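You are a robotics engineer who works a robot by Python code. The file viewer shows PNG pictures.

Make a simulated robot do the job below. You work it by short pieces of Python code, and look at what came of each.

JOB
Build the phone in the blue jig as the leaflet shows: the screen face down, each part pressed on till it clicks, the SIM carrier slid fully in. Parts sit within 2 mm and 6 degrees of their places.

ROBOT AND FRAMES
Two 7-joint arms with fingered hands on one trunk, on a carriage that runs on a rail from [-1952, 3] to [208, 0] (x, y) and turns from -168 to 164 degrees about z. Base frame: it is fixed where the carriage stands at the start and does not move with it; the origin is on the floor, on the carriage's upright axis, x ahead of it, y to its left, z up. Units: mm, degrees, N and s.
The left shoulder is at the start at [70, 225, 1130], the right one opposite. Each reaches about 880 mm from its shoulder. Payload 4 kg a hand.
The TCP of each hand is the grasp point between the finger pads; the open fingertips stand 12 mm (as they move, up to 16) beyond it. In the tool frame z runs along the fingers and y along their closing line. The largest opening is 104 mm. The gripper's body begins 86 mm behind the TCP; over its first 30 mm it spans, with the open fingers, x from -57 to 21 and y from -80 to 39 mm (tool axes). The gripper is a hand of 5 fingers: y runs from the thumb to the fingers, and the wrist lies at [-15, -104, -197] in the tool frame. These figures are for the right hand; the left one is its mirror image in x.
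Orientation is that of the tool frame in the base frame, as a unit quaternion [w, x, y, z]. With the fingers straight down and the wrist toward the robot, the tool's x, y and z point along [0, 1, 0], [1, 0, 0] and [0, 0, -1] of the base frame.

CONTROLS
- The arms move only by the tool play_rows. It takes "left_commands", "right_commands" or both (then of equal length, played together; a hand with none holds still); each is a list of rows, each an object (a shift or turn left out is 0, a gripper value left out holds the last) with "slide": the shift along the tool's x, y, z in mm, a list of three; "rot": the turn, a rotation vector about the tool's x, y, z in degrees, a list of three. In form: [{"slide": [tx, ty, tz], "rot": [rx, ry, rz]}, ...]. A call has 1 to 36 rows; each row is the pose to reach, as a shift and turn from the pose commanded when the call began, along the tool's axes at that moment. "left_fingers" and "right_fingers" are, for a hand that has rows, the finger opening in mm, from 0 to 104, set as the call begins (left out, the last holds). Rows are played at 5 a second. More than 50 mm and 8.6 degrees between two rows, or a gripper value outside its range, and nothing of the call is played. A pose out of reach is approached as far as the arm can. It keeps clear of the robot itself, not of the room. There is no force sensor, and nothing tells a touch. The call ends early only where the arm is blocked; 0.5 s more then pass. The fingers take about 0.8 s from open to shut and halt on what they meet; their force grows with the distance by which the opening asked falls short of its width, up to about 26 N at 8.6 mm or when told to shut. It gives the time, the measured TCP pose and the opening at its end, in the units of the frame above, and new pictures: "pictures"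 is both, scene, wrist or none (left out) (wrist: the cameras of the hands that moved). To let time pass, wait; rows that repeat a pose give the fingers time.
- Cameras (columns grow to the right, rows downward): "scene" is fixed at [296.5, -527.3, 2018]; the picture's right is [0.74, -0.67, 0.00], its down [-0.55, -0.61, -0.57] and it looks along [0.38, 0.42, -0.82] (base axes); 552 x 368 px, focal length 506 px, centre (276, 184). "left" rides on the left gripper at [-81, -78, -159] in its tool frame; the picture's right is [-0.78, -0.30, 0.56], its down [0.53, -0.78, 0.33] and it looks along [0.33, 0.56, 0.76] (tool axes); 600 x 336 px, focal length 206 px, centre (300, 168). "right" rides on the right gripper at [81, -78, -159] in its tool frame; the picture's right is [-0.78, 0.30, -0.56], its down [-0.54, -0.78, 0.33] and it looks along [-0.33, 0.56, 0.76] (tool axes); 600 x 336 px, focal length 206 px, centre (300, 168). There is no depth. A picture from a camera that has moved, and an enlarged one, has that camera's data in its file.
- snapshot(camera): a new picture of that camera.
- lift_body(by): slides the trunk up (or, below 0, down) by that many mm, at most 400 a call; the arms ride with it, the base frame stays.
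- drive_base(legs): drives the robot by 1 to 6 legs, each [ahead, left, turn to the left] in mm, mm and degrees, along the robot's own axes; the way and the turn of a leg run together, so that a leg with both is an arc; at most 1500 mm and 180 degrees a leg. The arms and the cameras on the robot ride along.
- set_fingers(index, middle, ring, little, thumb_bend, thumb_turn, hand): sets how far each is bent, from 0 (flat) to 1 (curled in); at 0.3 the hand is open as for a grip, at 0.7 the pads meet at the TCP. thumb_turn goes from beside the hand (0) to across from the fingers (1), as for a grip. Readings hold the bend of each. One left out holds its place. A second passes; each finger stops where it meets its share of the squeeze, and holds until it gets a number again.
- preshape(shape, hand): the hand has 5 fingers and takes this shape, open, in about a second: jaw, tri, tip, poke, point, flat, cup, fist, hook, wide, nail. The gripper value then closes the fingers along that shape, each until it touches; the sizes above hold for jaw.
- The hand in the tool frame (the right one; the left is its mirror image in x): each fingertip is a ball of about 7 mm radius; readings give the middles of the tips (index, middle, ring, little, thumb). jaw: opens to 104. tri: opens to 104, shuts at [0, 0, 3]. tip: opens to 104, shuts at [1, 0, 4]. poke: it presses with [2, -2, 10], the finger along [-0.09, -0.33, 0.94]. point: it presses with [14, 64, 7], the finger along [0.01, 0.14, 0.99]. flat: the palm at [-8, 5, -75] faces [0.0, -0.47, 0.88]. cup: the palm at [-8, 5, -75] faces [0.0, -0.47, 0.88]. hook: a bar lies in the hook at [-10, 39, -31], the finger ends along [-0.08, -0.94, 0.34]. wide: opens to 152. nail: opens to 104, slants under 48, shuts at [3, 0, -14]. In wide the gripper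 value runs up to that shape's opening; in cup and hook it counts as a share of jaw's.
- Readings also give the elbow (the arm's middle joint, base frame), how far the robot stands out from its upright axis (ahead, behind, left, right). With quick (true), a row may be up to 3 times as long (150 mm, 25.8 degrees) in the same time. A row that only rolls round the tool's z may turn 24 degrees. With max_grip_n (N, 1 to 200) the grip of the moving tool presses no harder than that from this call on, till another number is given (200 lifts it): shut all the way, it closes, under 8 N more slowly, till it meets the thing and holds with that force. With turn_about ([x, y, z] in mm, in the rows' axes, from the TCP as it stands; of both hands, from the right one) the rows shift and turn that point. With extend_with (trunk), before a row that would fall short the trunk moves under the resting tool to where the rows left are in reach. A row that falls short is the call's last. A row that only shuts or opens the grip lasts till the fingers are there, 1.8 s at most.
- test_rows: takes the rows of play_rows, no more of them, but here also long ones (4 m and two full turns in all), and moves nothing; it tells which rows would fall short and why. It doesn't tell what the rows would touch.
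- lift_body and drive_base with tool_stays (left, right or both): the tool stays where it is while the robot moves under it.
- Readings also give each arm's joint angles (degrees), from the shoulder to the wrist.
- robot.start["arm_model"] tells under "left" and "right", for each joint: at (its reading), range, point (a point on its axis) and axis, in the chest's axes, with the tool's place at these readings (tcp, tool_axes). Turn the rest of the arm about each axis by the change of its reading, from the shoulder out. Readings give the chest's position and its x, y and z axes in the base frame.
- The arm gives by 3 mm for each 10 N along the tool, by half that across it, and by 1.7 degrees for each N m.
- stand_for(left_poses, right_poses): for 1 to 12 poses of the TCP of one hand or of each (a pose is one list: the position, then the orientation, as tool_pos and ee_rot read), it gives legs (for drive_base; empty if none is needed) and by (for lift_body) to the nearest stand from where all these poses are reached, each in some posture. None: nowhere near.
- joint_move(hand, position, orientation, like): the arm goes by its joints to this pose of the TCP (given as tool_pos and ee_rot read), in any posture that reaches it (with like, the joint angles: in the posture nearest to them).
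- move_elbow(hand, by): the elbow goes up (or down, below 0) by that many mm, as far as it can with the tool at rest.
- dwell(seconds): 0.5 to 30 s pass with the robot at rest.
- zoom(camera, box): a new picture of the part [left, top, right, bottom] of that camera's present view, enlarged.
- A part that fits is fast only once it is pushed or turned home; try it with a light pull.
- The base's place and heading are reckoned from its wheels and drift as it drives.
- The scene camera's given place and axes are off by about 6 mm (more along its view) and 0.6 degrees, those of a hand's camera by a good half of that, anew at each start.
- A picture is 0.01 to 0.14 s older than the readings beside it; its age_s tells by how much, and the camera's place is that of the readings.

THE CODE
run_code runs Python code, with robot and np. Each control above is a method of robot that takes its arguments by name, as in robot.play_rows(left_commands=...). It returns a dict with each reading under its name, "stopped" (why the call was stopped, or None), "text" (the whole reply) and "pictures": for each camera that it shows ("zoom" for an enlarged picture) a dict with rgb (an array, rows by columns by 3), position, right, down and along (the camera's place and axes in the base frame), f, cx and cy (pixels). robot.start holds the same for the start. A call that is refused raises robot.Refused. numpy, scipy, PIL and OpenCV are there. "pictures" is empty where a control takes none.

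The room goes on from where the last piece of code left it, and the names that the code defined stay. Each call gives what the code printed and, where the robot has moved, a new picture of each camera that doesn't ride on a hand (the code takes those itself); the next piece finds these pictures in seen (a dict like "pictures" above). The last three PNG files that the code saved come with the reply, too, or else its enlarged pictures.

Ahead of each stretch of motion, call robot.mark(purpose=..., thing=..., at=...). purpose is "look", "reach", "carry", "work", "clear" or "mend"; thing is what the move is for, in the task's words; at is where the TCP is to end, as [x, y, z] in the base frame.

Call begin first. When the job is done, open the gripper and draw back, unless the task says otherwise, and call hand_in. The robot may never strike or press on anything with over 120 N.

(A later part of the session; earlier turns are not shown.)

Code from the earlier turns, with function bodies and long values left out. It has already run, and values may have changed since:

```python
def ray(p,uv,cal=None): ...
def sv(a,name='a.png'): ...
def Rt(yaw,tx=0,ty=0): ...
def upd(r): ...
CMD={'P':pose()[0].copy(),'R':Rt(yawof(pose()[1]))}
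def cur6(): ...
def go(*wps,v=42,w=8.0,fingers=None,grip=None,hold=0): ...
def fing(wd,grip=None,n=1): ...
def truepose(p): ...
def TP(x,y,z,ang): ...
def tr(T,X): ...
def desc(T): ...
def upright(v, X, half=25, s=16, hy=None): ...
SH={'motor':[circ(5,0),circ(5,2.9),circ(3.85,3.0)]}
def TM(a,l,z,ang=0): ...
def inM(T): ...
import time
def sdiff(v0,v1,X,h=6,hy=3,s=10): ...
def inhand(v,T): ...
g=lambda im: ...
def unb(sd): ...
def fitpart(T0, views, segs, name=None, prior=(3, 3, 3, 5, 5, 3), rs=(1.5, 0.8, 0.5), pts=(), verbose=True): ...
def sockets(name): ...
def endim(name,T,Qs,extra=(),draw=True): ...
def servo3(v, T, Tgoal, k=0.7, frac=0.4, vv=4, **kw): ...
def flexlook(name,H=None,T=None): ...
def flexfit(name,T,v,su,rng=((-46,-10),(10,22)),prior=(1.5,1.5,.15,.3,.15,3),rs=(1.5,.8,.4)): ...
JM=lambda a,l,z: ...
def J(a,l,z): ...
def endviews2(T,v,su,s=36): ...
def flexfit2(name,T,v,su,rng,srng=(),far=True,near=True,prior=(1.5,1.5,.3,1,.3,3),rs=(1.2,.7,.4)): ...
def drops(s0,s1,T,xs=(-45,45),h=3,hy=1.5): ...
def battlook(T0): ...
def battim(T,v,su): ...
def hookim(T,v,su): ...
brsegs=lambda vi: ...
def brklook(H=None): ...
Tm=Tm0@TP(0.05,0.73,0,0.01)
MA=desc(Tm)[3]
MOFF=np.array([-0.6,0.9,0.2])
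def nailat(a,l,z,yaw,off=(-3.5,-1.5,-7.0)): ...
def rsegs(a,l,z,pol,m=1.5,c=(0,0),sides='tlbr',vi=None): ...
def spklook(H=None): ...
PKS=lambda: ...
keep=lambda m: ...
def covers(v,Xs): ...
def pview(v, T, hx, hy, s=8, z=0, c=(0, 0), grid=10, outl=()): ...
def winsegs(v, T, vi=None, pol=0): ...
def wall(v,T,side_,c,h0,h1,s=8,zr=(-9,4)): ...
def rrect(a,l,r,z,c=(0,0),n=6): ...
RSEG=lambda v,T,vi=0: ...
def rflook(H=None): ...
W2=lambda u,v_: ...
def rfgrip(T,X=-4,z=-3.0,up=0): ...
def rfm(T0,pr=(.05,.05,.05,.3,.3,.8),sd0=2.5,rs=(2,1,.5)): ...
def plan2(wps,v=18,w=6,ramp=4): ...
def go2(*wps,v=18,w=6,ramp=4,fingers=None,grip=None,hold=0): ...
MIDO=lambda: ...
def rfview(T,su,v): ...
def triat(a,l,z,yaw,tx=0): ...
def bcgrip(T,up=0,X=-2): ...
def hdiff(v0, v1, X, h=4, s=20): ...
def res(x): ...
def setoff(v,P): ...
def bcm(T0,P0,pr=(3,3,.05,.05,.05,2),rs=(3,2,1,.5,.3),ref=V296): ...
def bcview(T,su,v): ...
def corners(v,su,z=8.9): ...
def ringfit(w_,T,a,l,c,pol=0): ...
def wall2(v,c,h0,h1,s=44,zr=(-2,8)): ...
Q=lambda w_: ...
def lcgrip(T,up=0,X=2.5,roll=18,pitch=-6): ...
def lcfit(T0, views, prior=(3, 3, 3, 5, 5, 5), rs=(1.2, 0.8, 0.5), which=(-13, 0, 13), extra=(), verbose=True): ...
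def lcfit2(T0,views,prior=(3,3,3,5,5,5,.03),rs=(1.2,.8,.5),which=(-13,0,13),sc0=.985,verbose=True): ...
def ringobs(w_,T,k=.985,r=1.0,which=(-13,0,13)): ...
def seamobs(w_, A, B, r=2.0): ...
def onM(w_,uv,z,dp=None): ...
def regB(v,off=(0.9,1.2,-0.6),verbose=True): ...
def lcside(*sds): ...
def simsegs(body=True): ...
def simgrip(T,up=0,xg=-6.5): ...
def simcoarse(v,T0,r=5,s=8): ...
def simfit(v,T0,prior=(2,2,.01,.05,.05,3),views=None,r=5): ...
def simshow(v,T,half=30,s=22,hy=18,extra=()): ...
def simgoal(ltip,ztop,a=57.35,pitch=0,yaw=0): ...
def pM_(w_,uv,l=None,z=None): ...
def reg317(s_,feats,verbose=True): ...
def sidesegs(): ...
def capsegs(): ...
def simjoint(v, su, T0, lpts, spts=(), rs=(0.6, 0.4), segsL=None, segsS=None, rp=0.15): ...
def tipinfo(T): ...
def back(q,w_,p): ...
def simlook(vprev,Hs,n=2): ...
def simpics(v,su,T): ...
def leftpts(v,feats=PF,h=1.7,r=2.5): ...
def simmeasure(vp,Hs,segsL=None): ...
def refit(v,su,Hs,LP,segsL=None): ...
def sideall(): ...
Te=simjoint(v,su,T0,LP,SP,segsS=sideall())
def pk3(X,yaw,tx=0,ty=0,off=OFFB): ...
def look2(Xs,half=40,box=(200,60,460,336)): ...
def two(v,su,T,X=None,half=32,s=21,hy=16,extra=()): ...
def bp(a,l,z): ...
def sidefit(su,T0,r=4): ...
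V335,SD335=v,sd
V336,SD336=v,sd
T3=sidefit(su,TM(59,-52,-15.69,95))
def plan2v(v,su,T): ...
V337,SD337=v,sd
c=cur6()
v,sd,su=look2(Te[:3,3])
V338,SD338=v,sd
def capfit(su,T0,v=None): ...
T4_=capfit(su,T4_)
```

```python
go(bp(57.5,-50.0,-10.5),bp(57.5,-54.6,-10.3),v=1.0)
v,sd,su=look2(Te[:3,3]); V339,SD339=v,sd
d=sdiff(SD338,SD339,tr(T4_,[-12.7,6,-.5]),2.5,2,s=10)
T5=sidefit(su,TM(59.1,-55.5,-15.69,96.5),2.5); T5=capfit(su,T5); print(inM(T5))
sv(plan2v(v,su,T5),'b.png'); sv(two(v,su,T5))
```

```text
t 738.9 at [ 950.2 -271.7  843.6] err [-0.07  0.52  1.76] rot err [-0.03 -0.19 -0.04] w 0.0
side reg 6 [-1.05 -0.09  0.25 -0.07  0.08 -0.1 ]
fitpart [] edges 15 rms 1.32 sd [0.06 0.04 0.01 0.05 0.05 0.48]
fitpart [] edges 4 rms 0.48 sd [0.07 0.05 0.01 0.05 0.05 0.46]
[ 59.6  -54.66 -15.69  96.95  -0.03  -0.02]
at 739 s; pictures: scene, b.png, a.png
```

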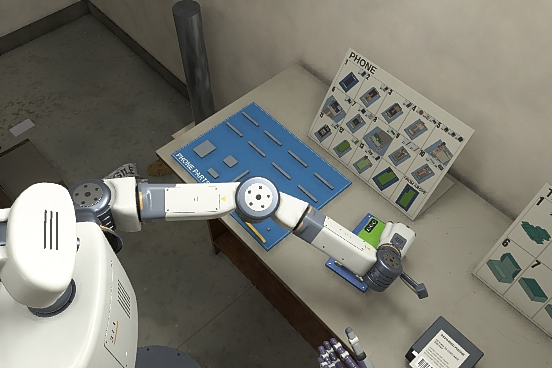

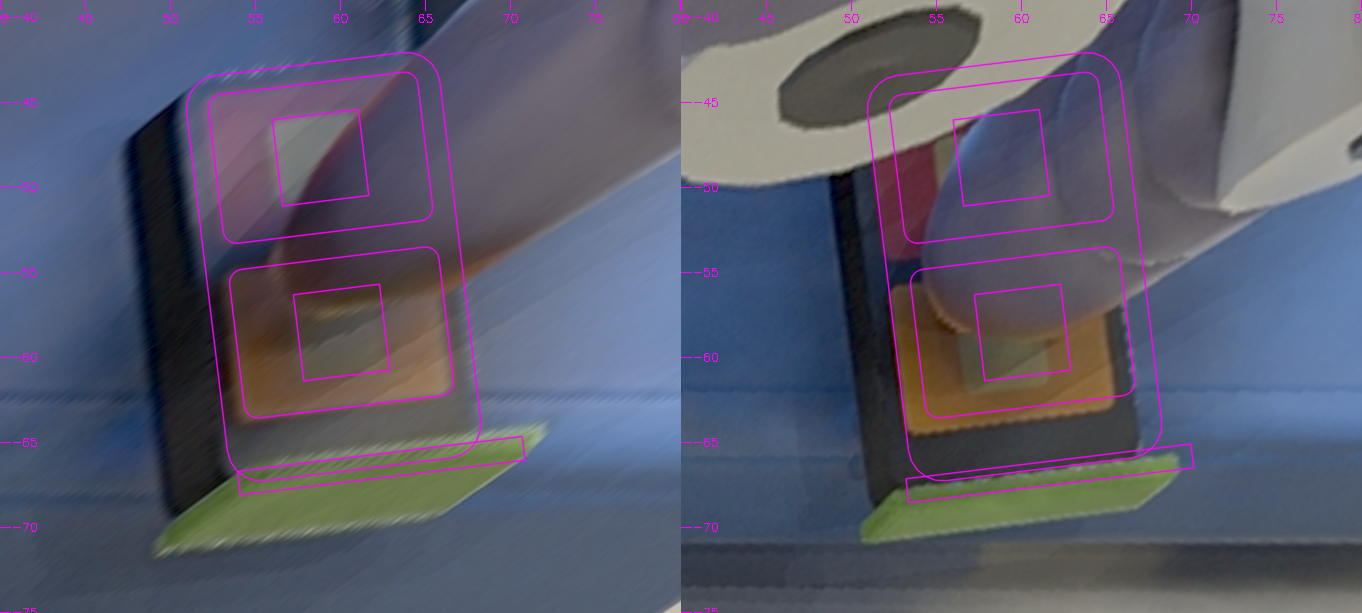

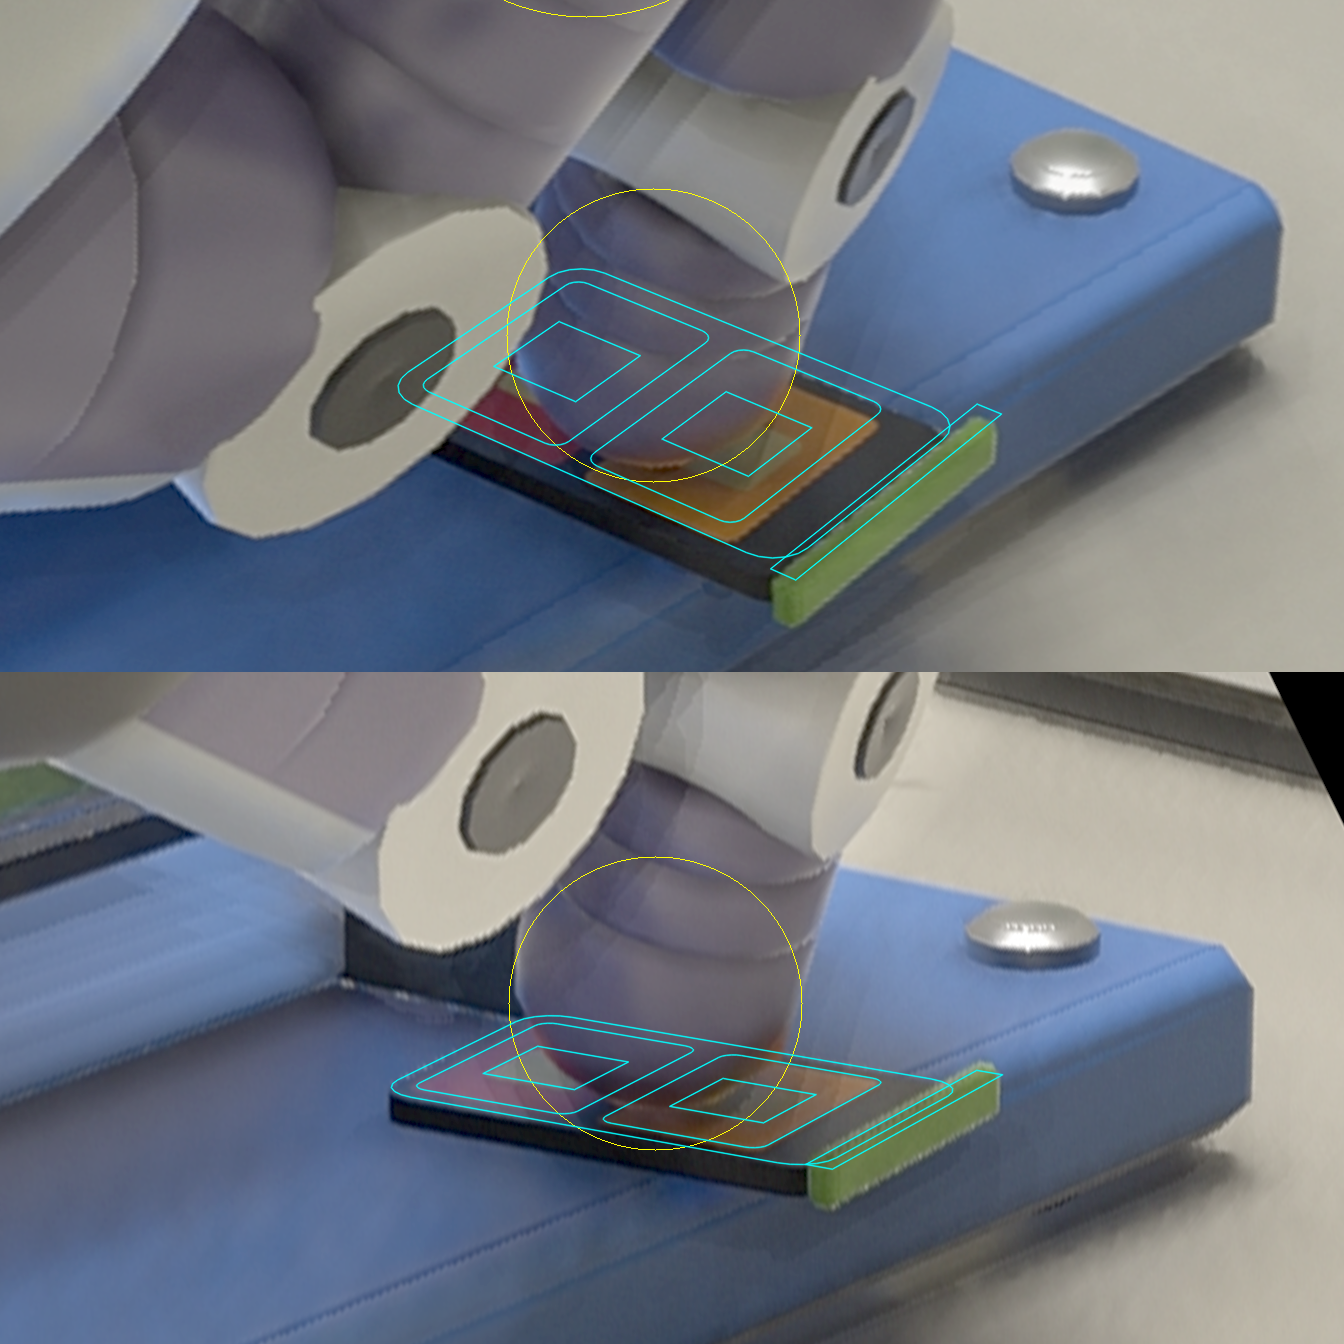

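```python
go(bp(57.4,-55.7,-10.2),bp(57.4,-55.8,-8.5),bp(57.4,-55.8,-5.5),v=1.2)
def tipat(X,yaw,ty=0,off=(-.1,-.3,3.3)): return np.r_[np.array(X)-Rt(yaw,0,ty)@np.array(off)-MOFF,yaw,0,ty]
h=tipat(tr(Tm,[61,-72,12]),MA+6); robot.mark(purpose='reach',thing='SIM carrier',at=tipat(tr(Tm,[61,-68.6,-16]),MA+6)[:3].tolist())
go(bp(58,-60,2),list(h),v=10,w=7)
upd(robot.preshape(shape='tip',hand='left'))
go(list(h+JM(0,0,-2)),list(h+JM(0,1,-10)),v=2.5,fingers=24,grip=26)
v,sd,su=look2(Te[:3,3]); V340,SD340=v,sd
T6=sidefit(su,TM(59.4,-55.7,-15.69,96.5),2.5); print(inM(T6),v['w'],v['tips'][[0,4]])
sv(plan2v(v,su,T6),'b.png'); sv(two(v,su,T6,X=TM(61,-64,-8)[:3,3],half=40,s=17,hy=21))
```

```text
t 740.3 at [ 949.4 -272.5  846.4] err [-0.95  0.92 -0.24] rot err [-0.03 -0.19 -0.04] w 0.0
t 742.0 at [ 957.5 -290.2  864.7] err [-0.52 -0.26  0.29] rot err [ 0.02 -0.16 -0.11] w 0.0
t 744.7 at [ 957.1 -289.5  855.6] err [-0.76 -0.54  1.19] rot err [ 0.18 -0.14 -0.11] w 23.0
side reg 5 [ 0.   -0.21 -0.58 -0.03  0.02  0.03]
fitpart [] edges 16 rms 0.79 sd [0.04 0.03 0.01 0.05 0.05 0.35]
[ 57.51 -56.92 -15.69  97.25  -0.03  -0.04] 23.0 [[ -1.3  15.3   3.4]
 [ -0.4 -16.5   1.6]]
at 745 s; pictures: scene, b.png, a.png
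```

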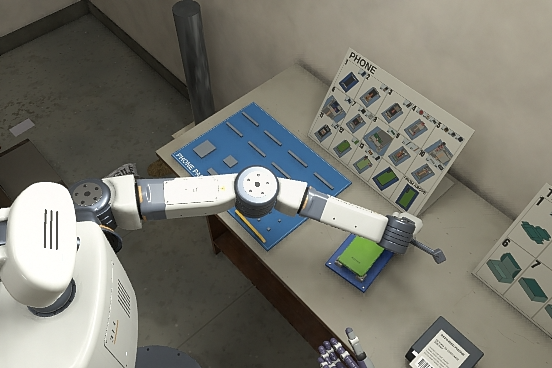

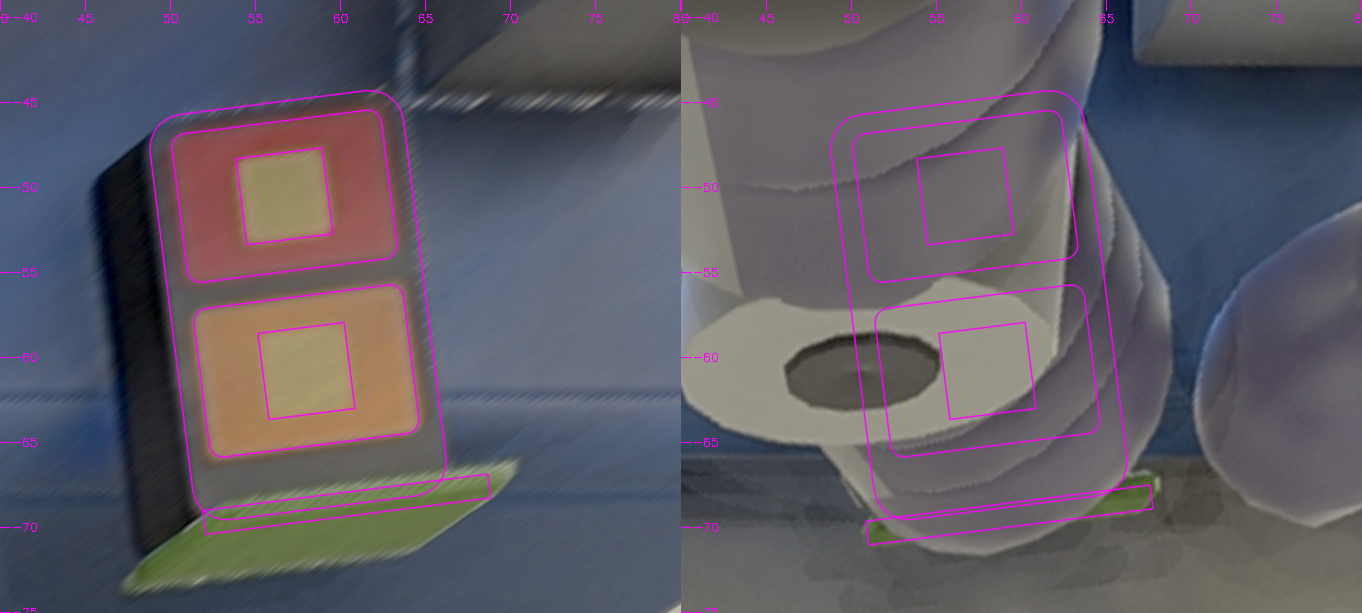

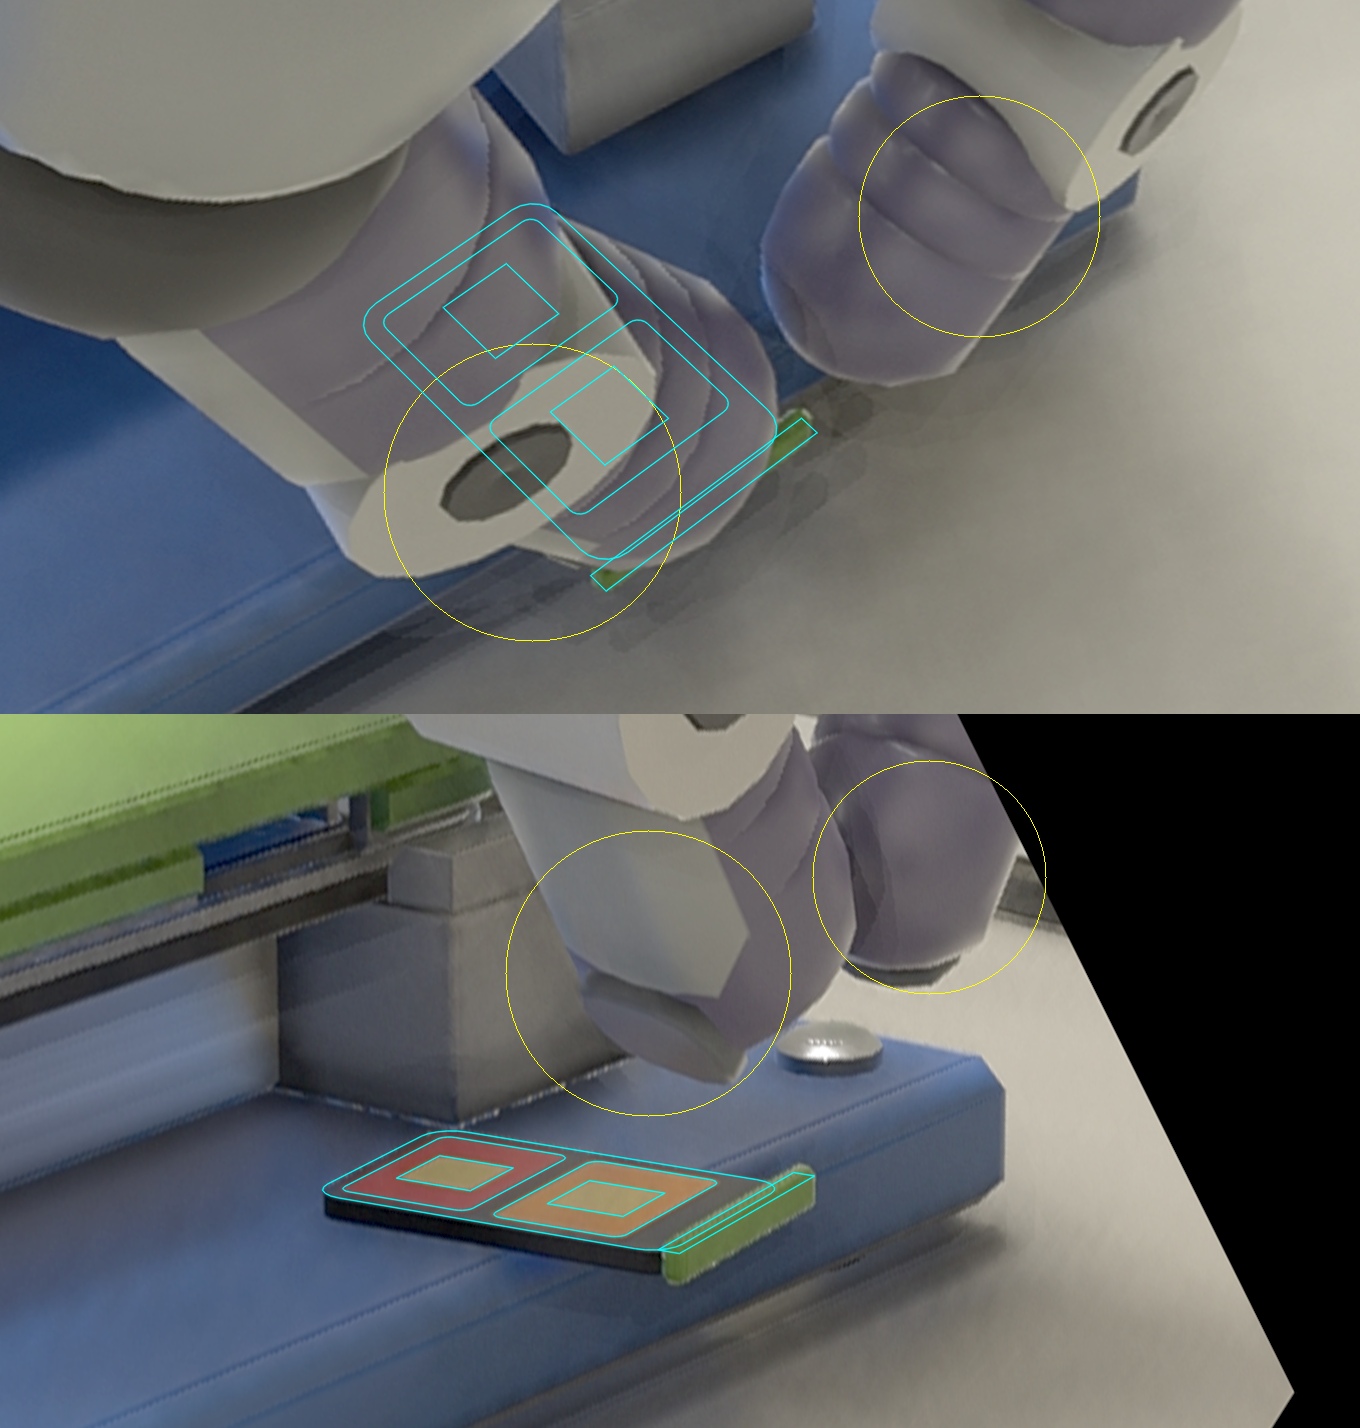

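```python
r=robot.snapshot(camera='left'); print({k:r[k] for k in r if k not in('pictures','text')}); print(r['text'][:600])
time.sleep(2)
v,sd,su=look2(Te[:3,3],60); sv(two(v,su,T6,X=TM(61,-64,0)[:3,3],half=50,s=13.5,hy=27))
```

```text
{'stopped': None, 'taken': ''}
taken
side reg 5 [ 0.02 -0.18 -0.61 -0.03  0.02  0.03]
at 745 s; pictures: a.png
```

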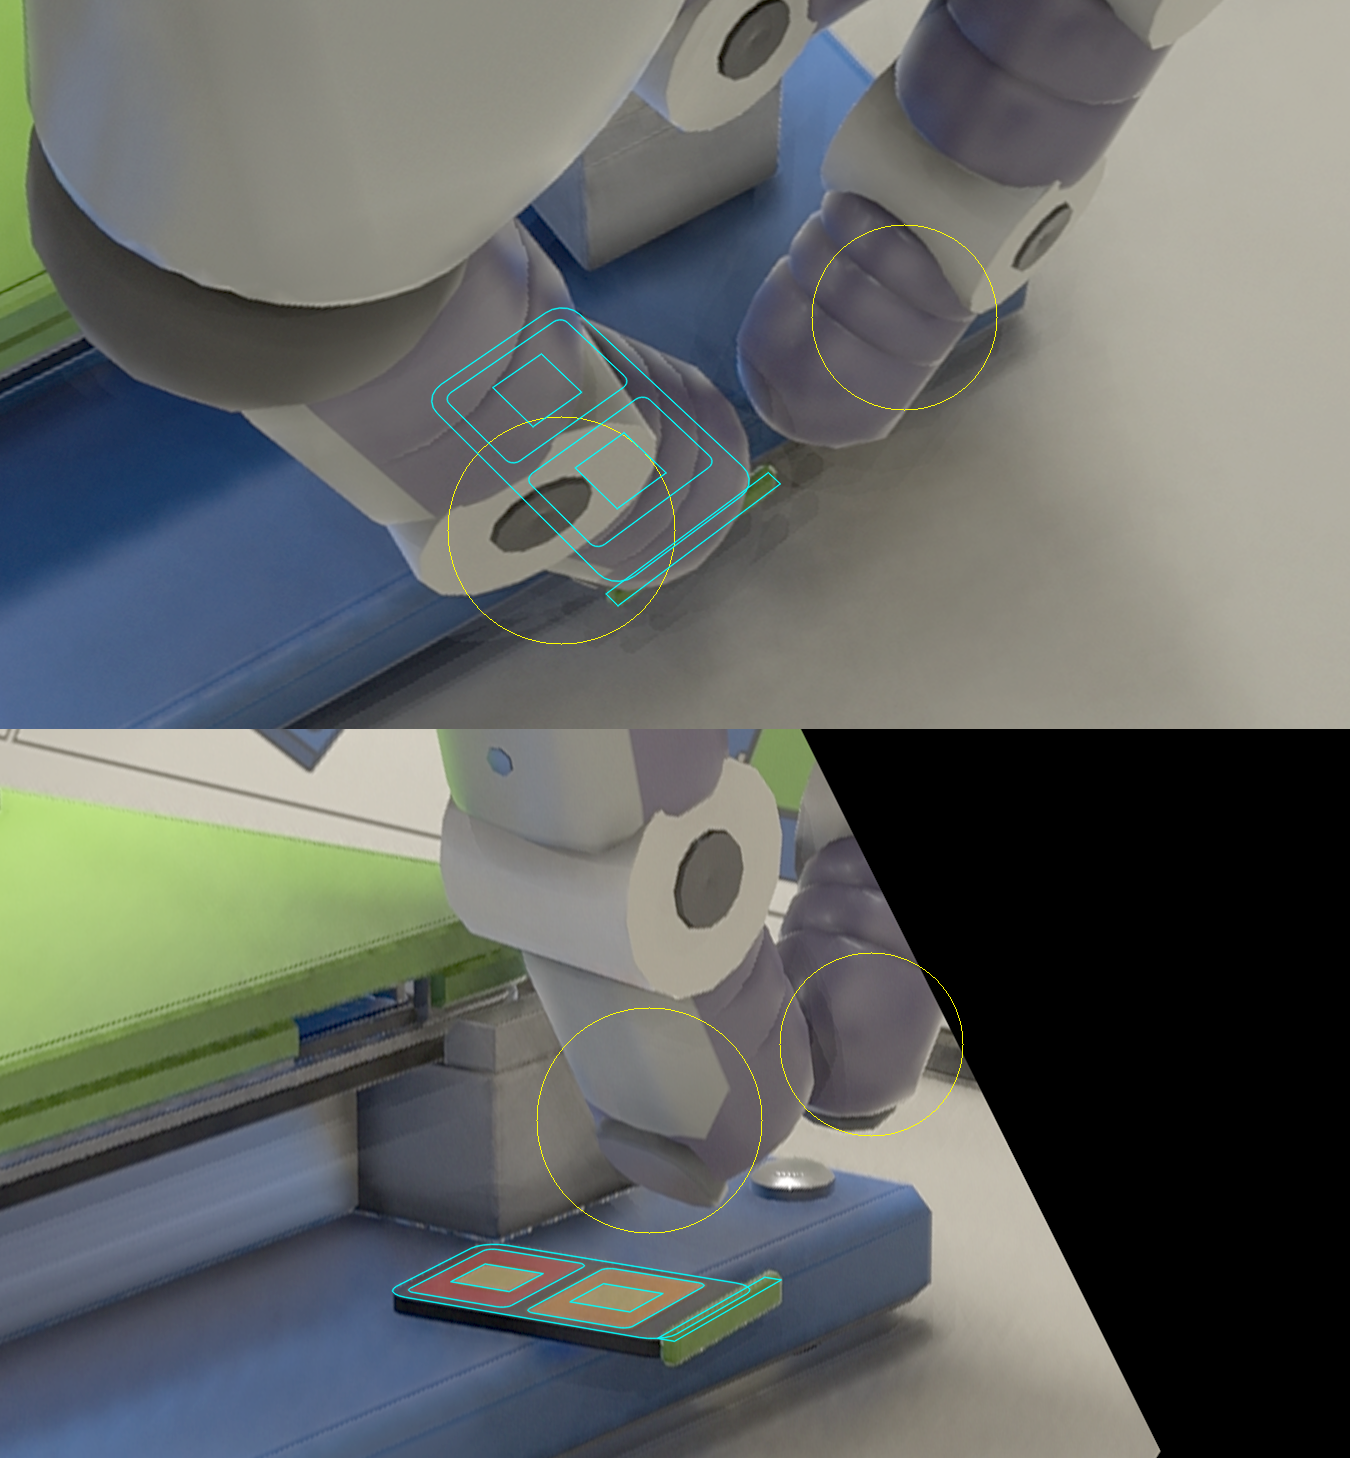

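```python
Cc=tr(T6,[-12.7,0,-.45]); print(inM(TP(*Cc,0))[:3])
qg=tipat(Cc,MA+5.5,off=(-.4,-.4,3.2))
go(list(qg+JM(0,-.5,15)),list(qg+JM(0,-.3,11.5)),v=1.2,fingers=21.5,hold=1)
v,sd,su=look2(Te[:3,3],60); V341,SD341=v,sd; print(v['w'],v['tips'][[0,4]])
sv(two(v,su,T6,X=TM(61,-66,-10)[:3,3],half=32,s=21,hy=17))
```

```text
[ 59.11 -69.52 -16.15]
t 747.0 at [ 954.7 -286.4  848.8] err [-1.14  1.36  1.13] rot err [ 0.11 -0.23 -0.09] w 21.0
side reg 5 [-0.02 -0.23 -0.63 -0.03  0.    0.03]
21.0 [[ -0.7  17.1   4.2]
 [  0.5 -18.7   2.9]]
at 747 s; pictures: scene, a.png
```

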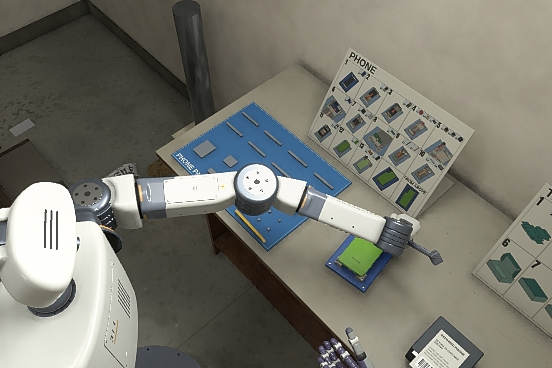

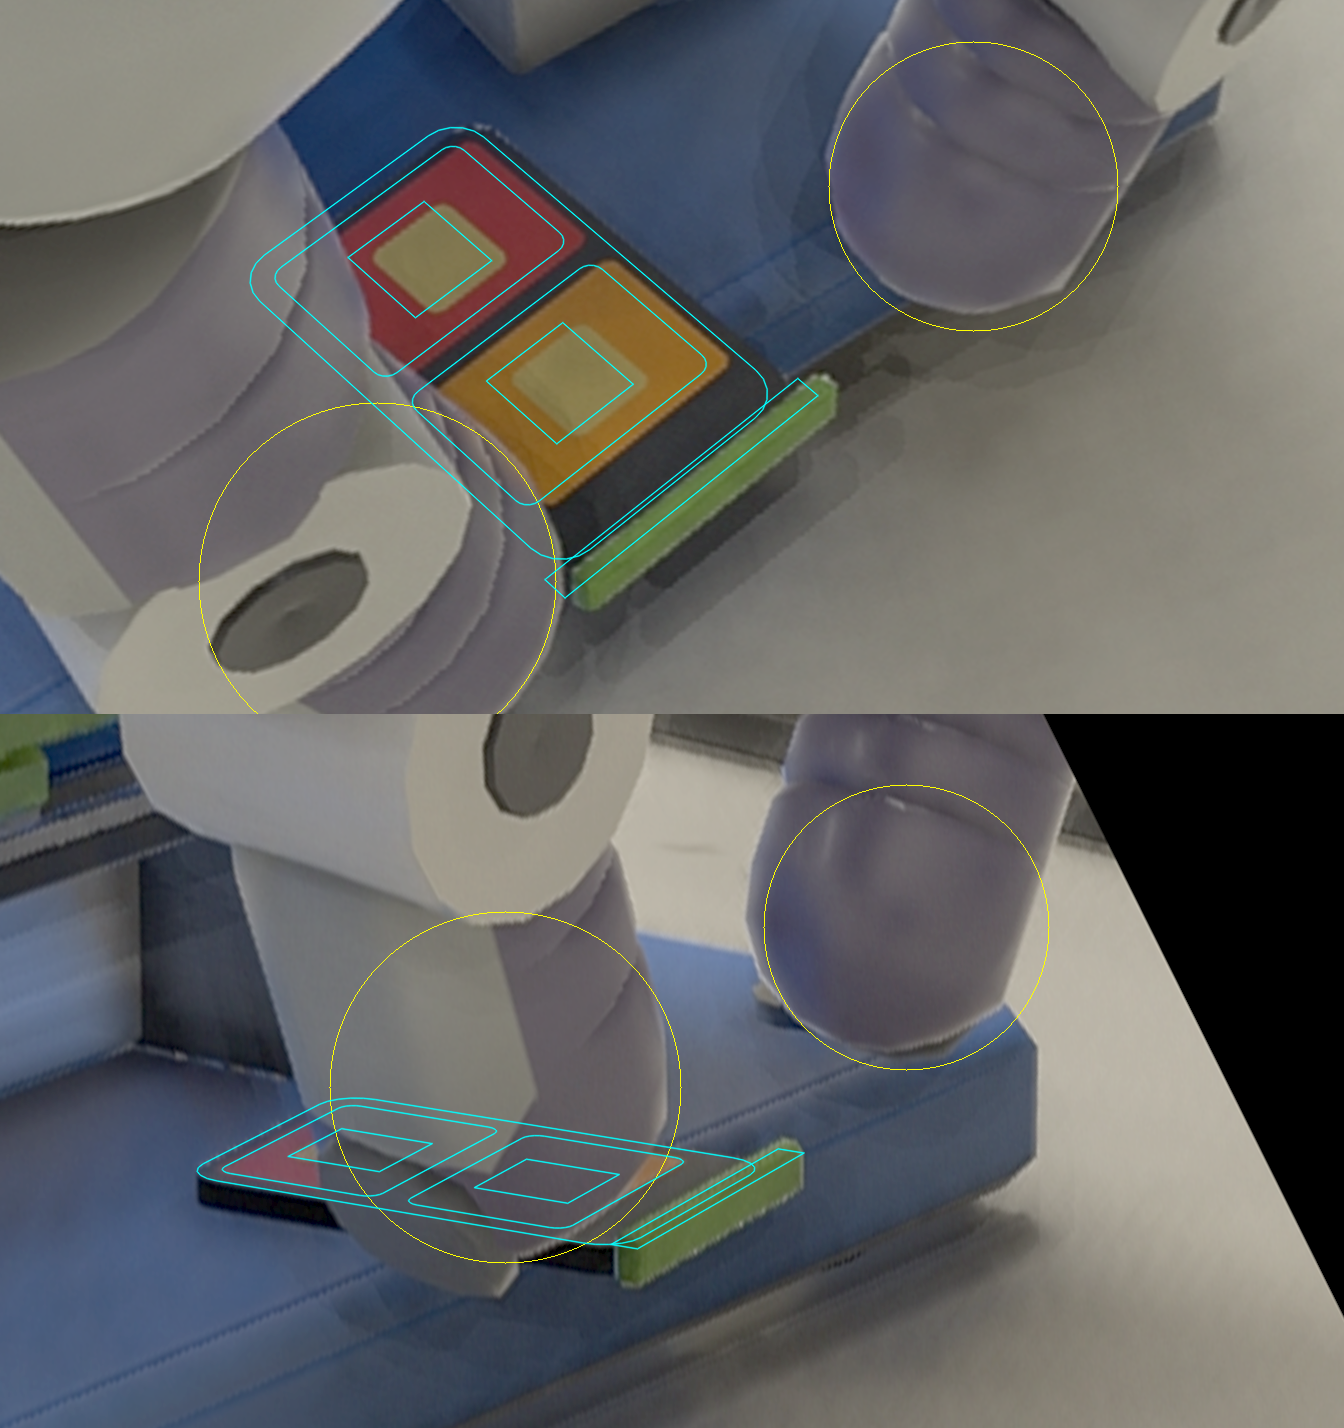

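```python
def regtray(v,T):
    Tl=simfit(v,T,(2,2,.01,.05,.05,1),r=3); v['dp']=v['dp']+np.r_[T[:3,3]-Tl[:3,3],0,0,0]
X=TM(61,-66,-10)[:3,3]; ql=upright(v,X,32,21,17); qs=upright(su,X,32,21,17)
uI=back(ql,v,(969,176)); uT=back(ql,v,(386,578)); sI=back(qs,su,(890,915-714)); sT=back(qs,su,(487,1085-714))
regtray(v,T6)
def tri2(v,u,su,s_):
    A,a=ray(v,u); B,b=ray(su,s_); a=a/np.linalg.norm(a); b=b/np.linalg.norm(b); t=np.linalg.lstsq(np.c_[a,-b],B-A,rcond=None)[0]; return (A+a*t[0]+B+b*t[1])/2,np.linalg.norm(A+a*t[0]-B-b*t[1])
Ti=np.linalg.inv(T6)
for u,s_ in ((uI,sI),(uT,sT)):
    P,e=tri2(v,u,su,s_); print('tray frame',tr(Ti,P),'M',inM(TP(*P,0))[:3],'gap',e.round(2))
P,R=truepose(v); print([tr(Ti,P+R@v['tips'][i]) for i in (0,4)],P-CMD['P'])
sv(two(v,su,T6,X=X,half=32,s=21,hy=17))
```

```text
fitpart [] edges 16 rms 0.59 sd [0.02 0.02 0.01 0.05 0.05 0.23]
tray frame [-13.53 -16.83  10.34] M [ 75.91 -68.23  -5.34] gap 0.32
tray frame [-11.28  18.46  10.82] M [ 40.62 -70.45  -4.89] gap 0.24
[array([-13.56, -16.98,   9.53]), array([-11.23,  18.77,  10.67])] [-1.14  1.04 -0.4 ]
at 747 s; pictures: a.png
```

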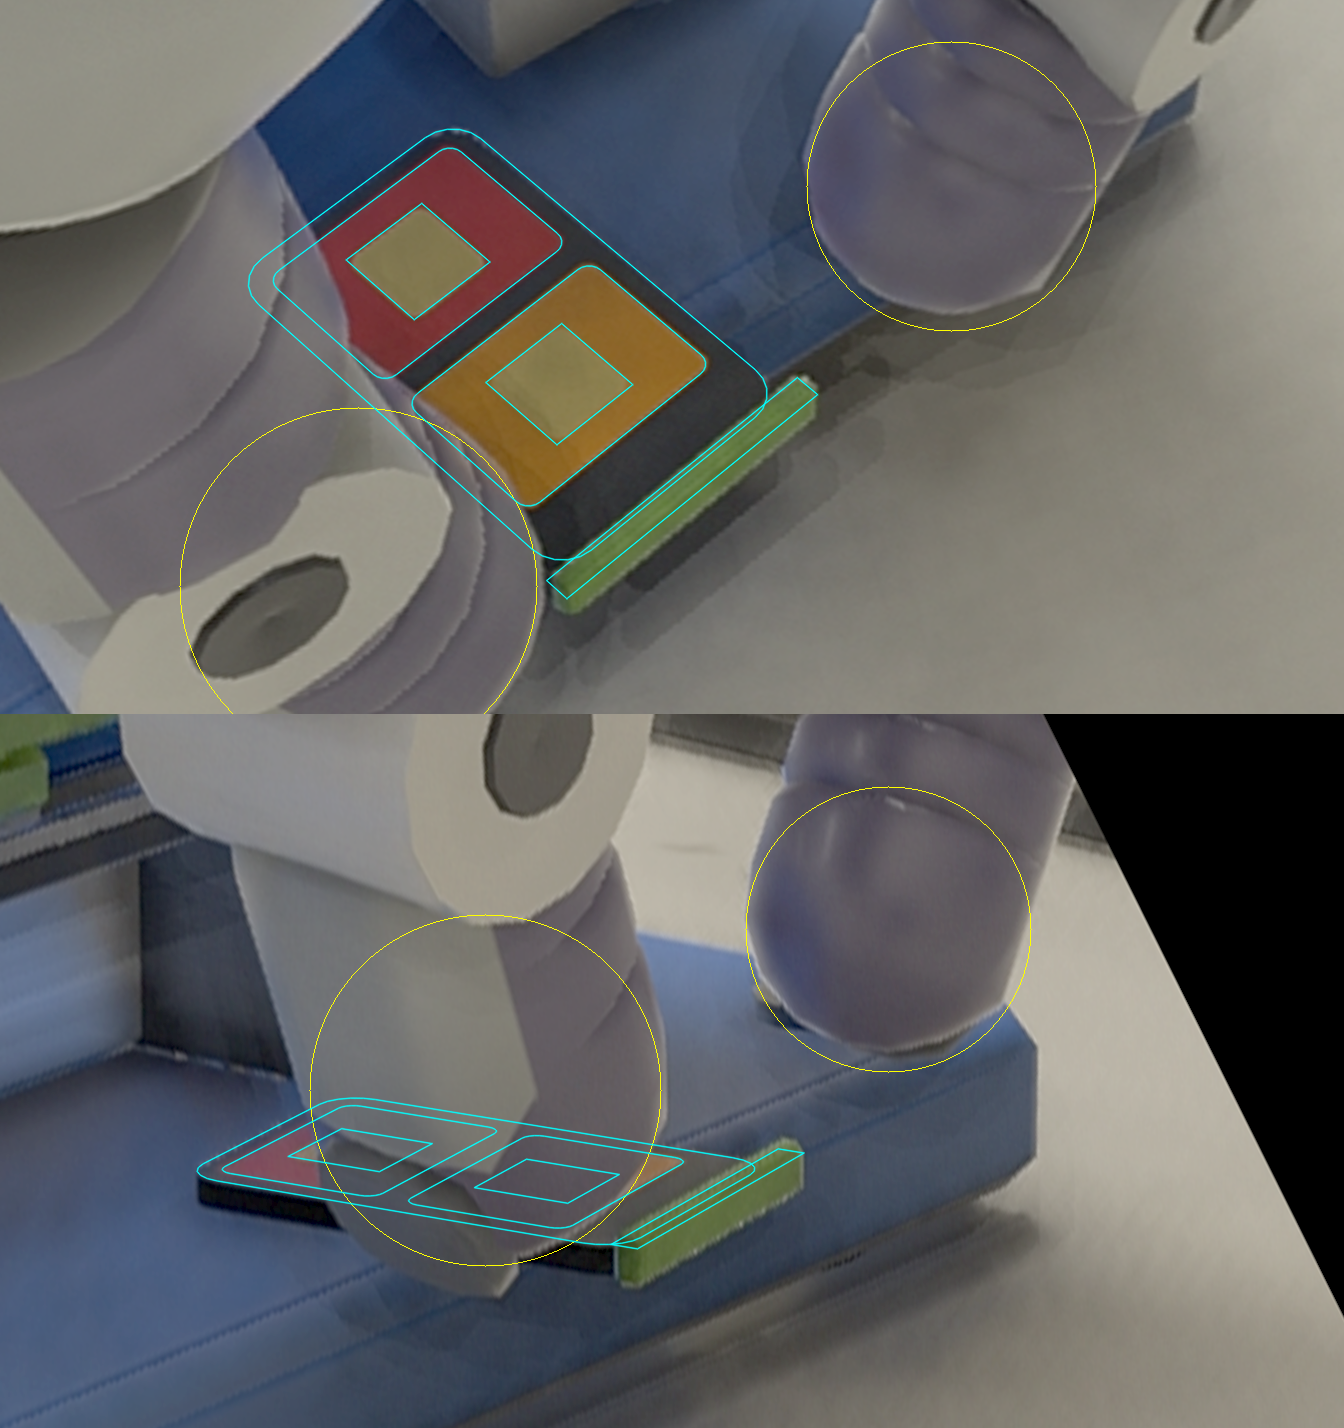

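```python
c=cur6(); d=T6[:3,:3]@np.array([-.3,-.3,0]); e=c+np.r_[d[0],d[1],-10.7,2.3,0,0]; m=e+[0,0,5.5,0,0,0]
go(list(m),list(e),v=1.8)
v,sd,su=look2(Te[:3,3],60); V342,SD342=v,sd; print(v['w'],v['tips'][[0,4]])
print(sdiff(SD341,SD342,tr(T6,[11,7.5,-.7]),2,1.5))
regtray(v,T6); P,R=truepose(v); print([tr(Ti,P+R@v['tips'][i]) for i in (0,4)],P-CMD['P'])
X=TM(60,-66,-15)[:3,3]; sv(two(v,su,T6,X=X,half=32,s=21,hy=17))
```

```text
t 748.6 at [ 955.2 -288.8  837.8] err [-1.01 -0.83  0.83] rot err [ 0.02 -0.16 -0.03] w 21.0
21.0 [[ -0.7  17.1   4.2]
 [  0.5 -18.7   2.9]]
[ 0.01 -0.03  0.99]
fitpart [] edges 16 rms 0.45 sd [0.02 0.02 0.01 0.05 0.05 0.21]
[array([-14.01, -18.28,  -1.17]), array([-13.18,  17.54,  -0.03])] [ 0.    0.46 -0.4 ]
at 749 s; pictures: scene, a.png
```

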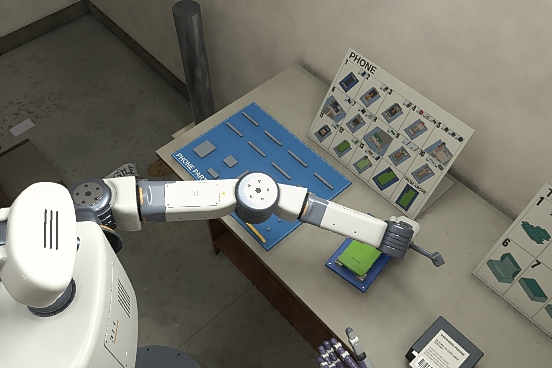

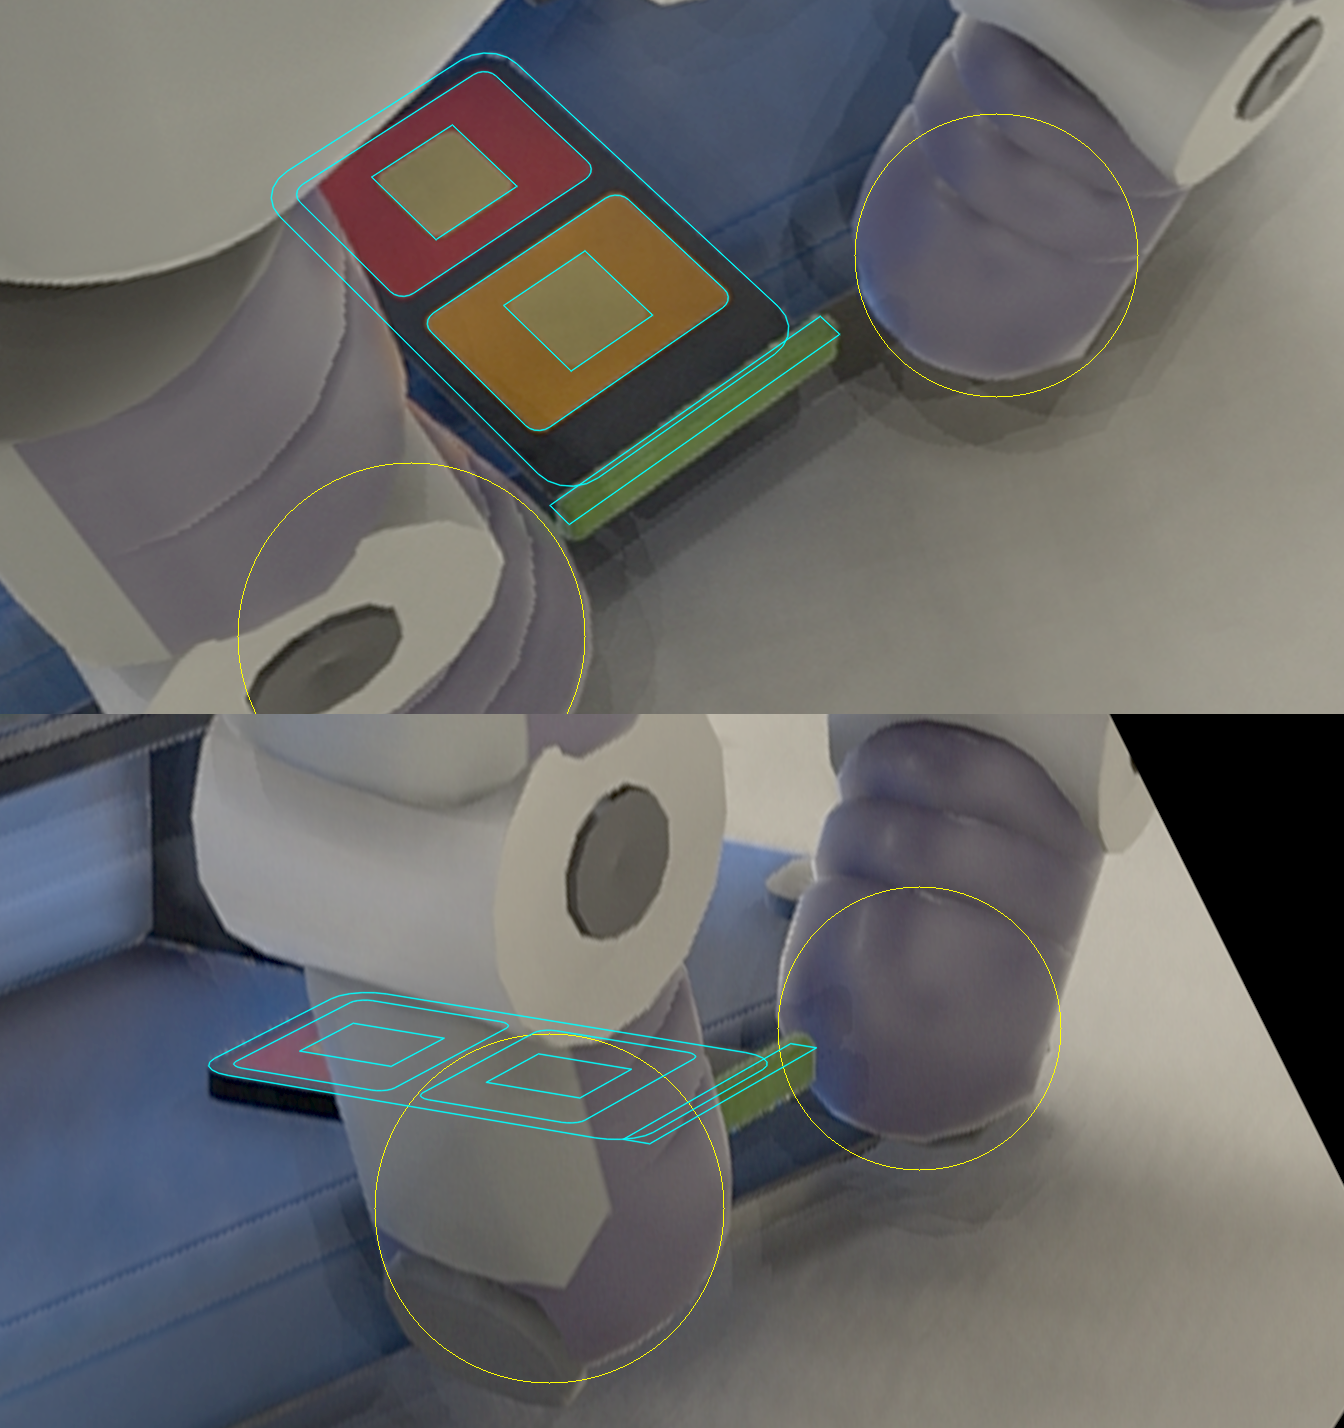

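```python
c=cur6(); d=T6[:3,:3]@np.array([.8,.3,0]); e=c+np.r_[d[0],d[1],-.7,0,0,0]
go(list(e),v=.5)
v,sd,su=look2(Te[:3,3],60); V343,SD343=v,sd; print(v['w'],v['tips'][[0,4]])
def fingshift(s0,s1,P):  # shift of a finger patch in the side view (right, down)
    return sdiff(s0,s1,P,3,3)
P,R=truepose(V342); print('side shift index',fingshift(SD342,sd,P+R@V342['tips'][0]+[2,-2,-4]),'thumb',fingshift(SD342,sd,P+R@V342['tips'][4]+[0,0,-6]))
regtray(v,T6); P,R=truepose(v); print([tr(Ti,P+R@v['tips'][i]) for i in (0,4)],P-CMD['P'])
sv(two(v,su,T6,X=X,half=32,s=21,hy=17))
```

```text
t 750.2 at [ 954.7 -287.1  837.3] err [-1.    0.18  1.03] rot err [ 0.02 -0.16 -0.26] w 21.2
side reg 5 [ 0.09 -0.54 -0.69 -0.03  0.03  0.04]
21.2 [[ -0.7  17.1   4.2]
 [  0.5 -18.7   2.9]]
side shift index [-1.4   0.52  0.95] thumb [-1.27  0.71  0.98]
fitpart [] edges 16 rms 0.36 sd [0.02 0.02 0.01 0.05 0.05 0.2 ]
[array([-13.22, -17.07,  -1.89]), array([-12.23,  18.75,  -0.71])] [-0.89  0.28 -0.4 ]
at 750 s; pictures: scene, a.png
```

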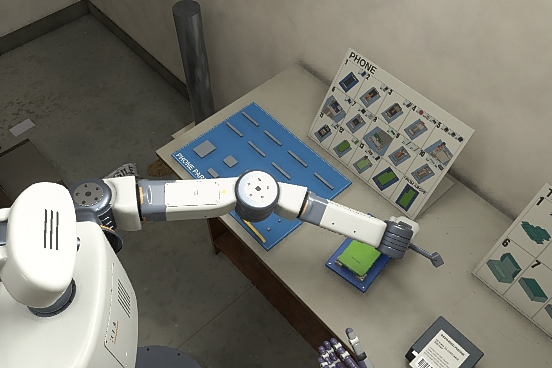

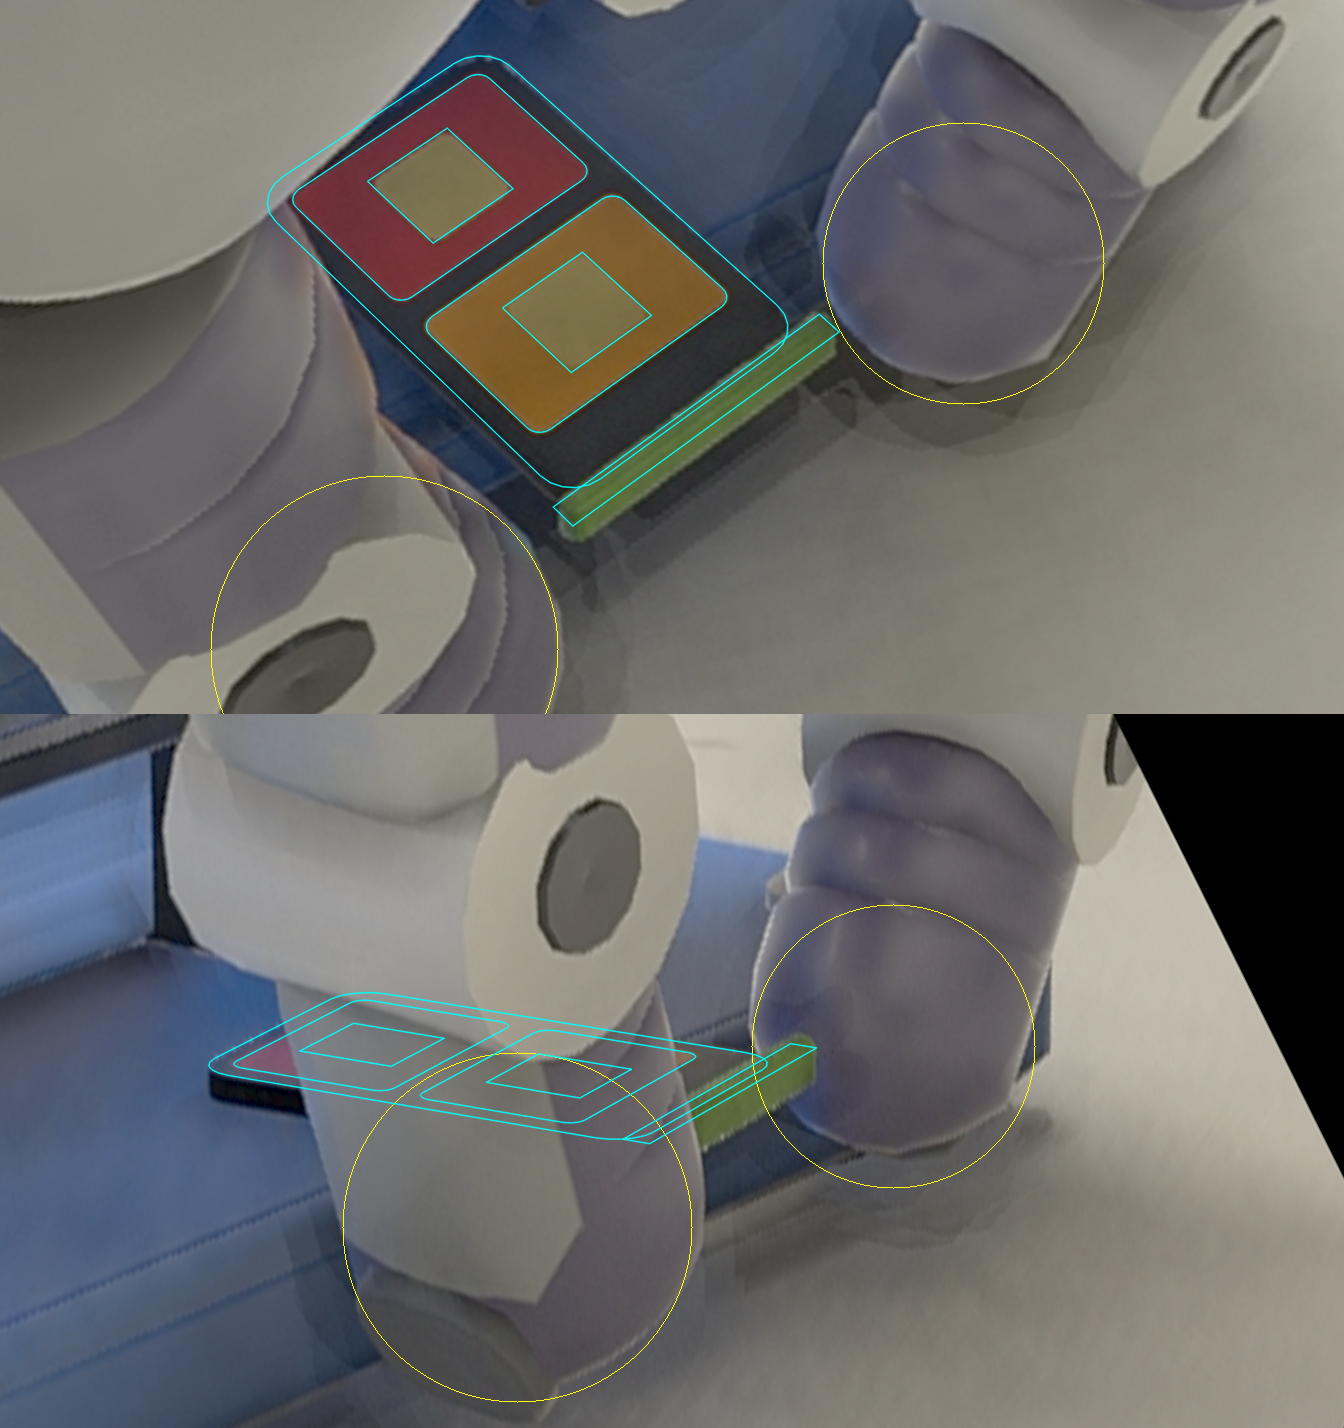

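```python
fing(0,6,n=3)
v,sd,su=look2(Te[:3,3],60); V344,SD344=v,sd; print(v['w'],v['tips'][[0,4]])
v['dp']=np.r_[truepose(V343)[0]-v['pose'][0],0,0,0]
T7=simfit(v,T6,(2,2,.3,3,3,5),r=3); print(inM(T7),desc(inhand(v,T7)))
P,R=truepose(v); print([tr(np.linalg.inv(T7),P+R@v['tips'][i]) for i in (0,4)],P-CMD['P'])
sv(two(v,su,T7,X=X,half=32,s=21,hy=17))
```

```text
w 14.9 [[-0.8, 14.2, 4.3], [8.2, -3.1, -53.8], [25.0, -5.8, -60.7], [36.5, -7.6, -67.2], [0.4, -14.9, 2.9]] [-1.1   0.38  0.53]
14.9 [[ -0.8  14.2   4.3]
 [  0.4 -14.9   2.9]]
fitpart [] edges 16 rms 0.52 sd [0.09 0.2  0.29 0.35 0.51 0.27]
[ 57.21 -57.41 -15.73  96.41   1.02   1.2 ] [  12.17   -0.21    2.31    1.32   -1.16 -178.44]
[array([-12.59, -14.76,  -1.84]), array([-12.09,  14.39,  -1.23])] [-0.89  0.28 -0.4 ]
at 752 s; pictures: scene, a.png
```

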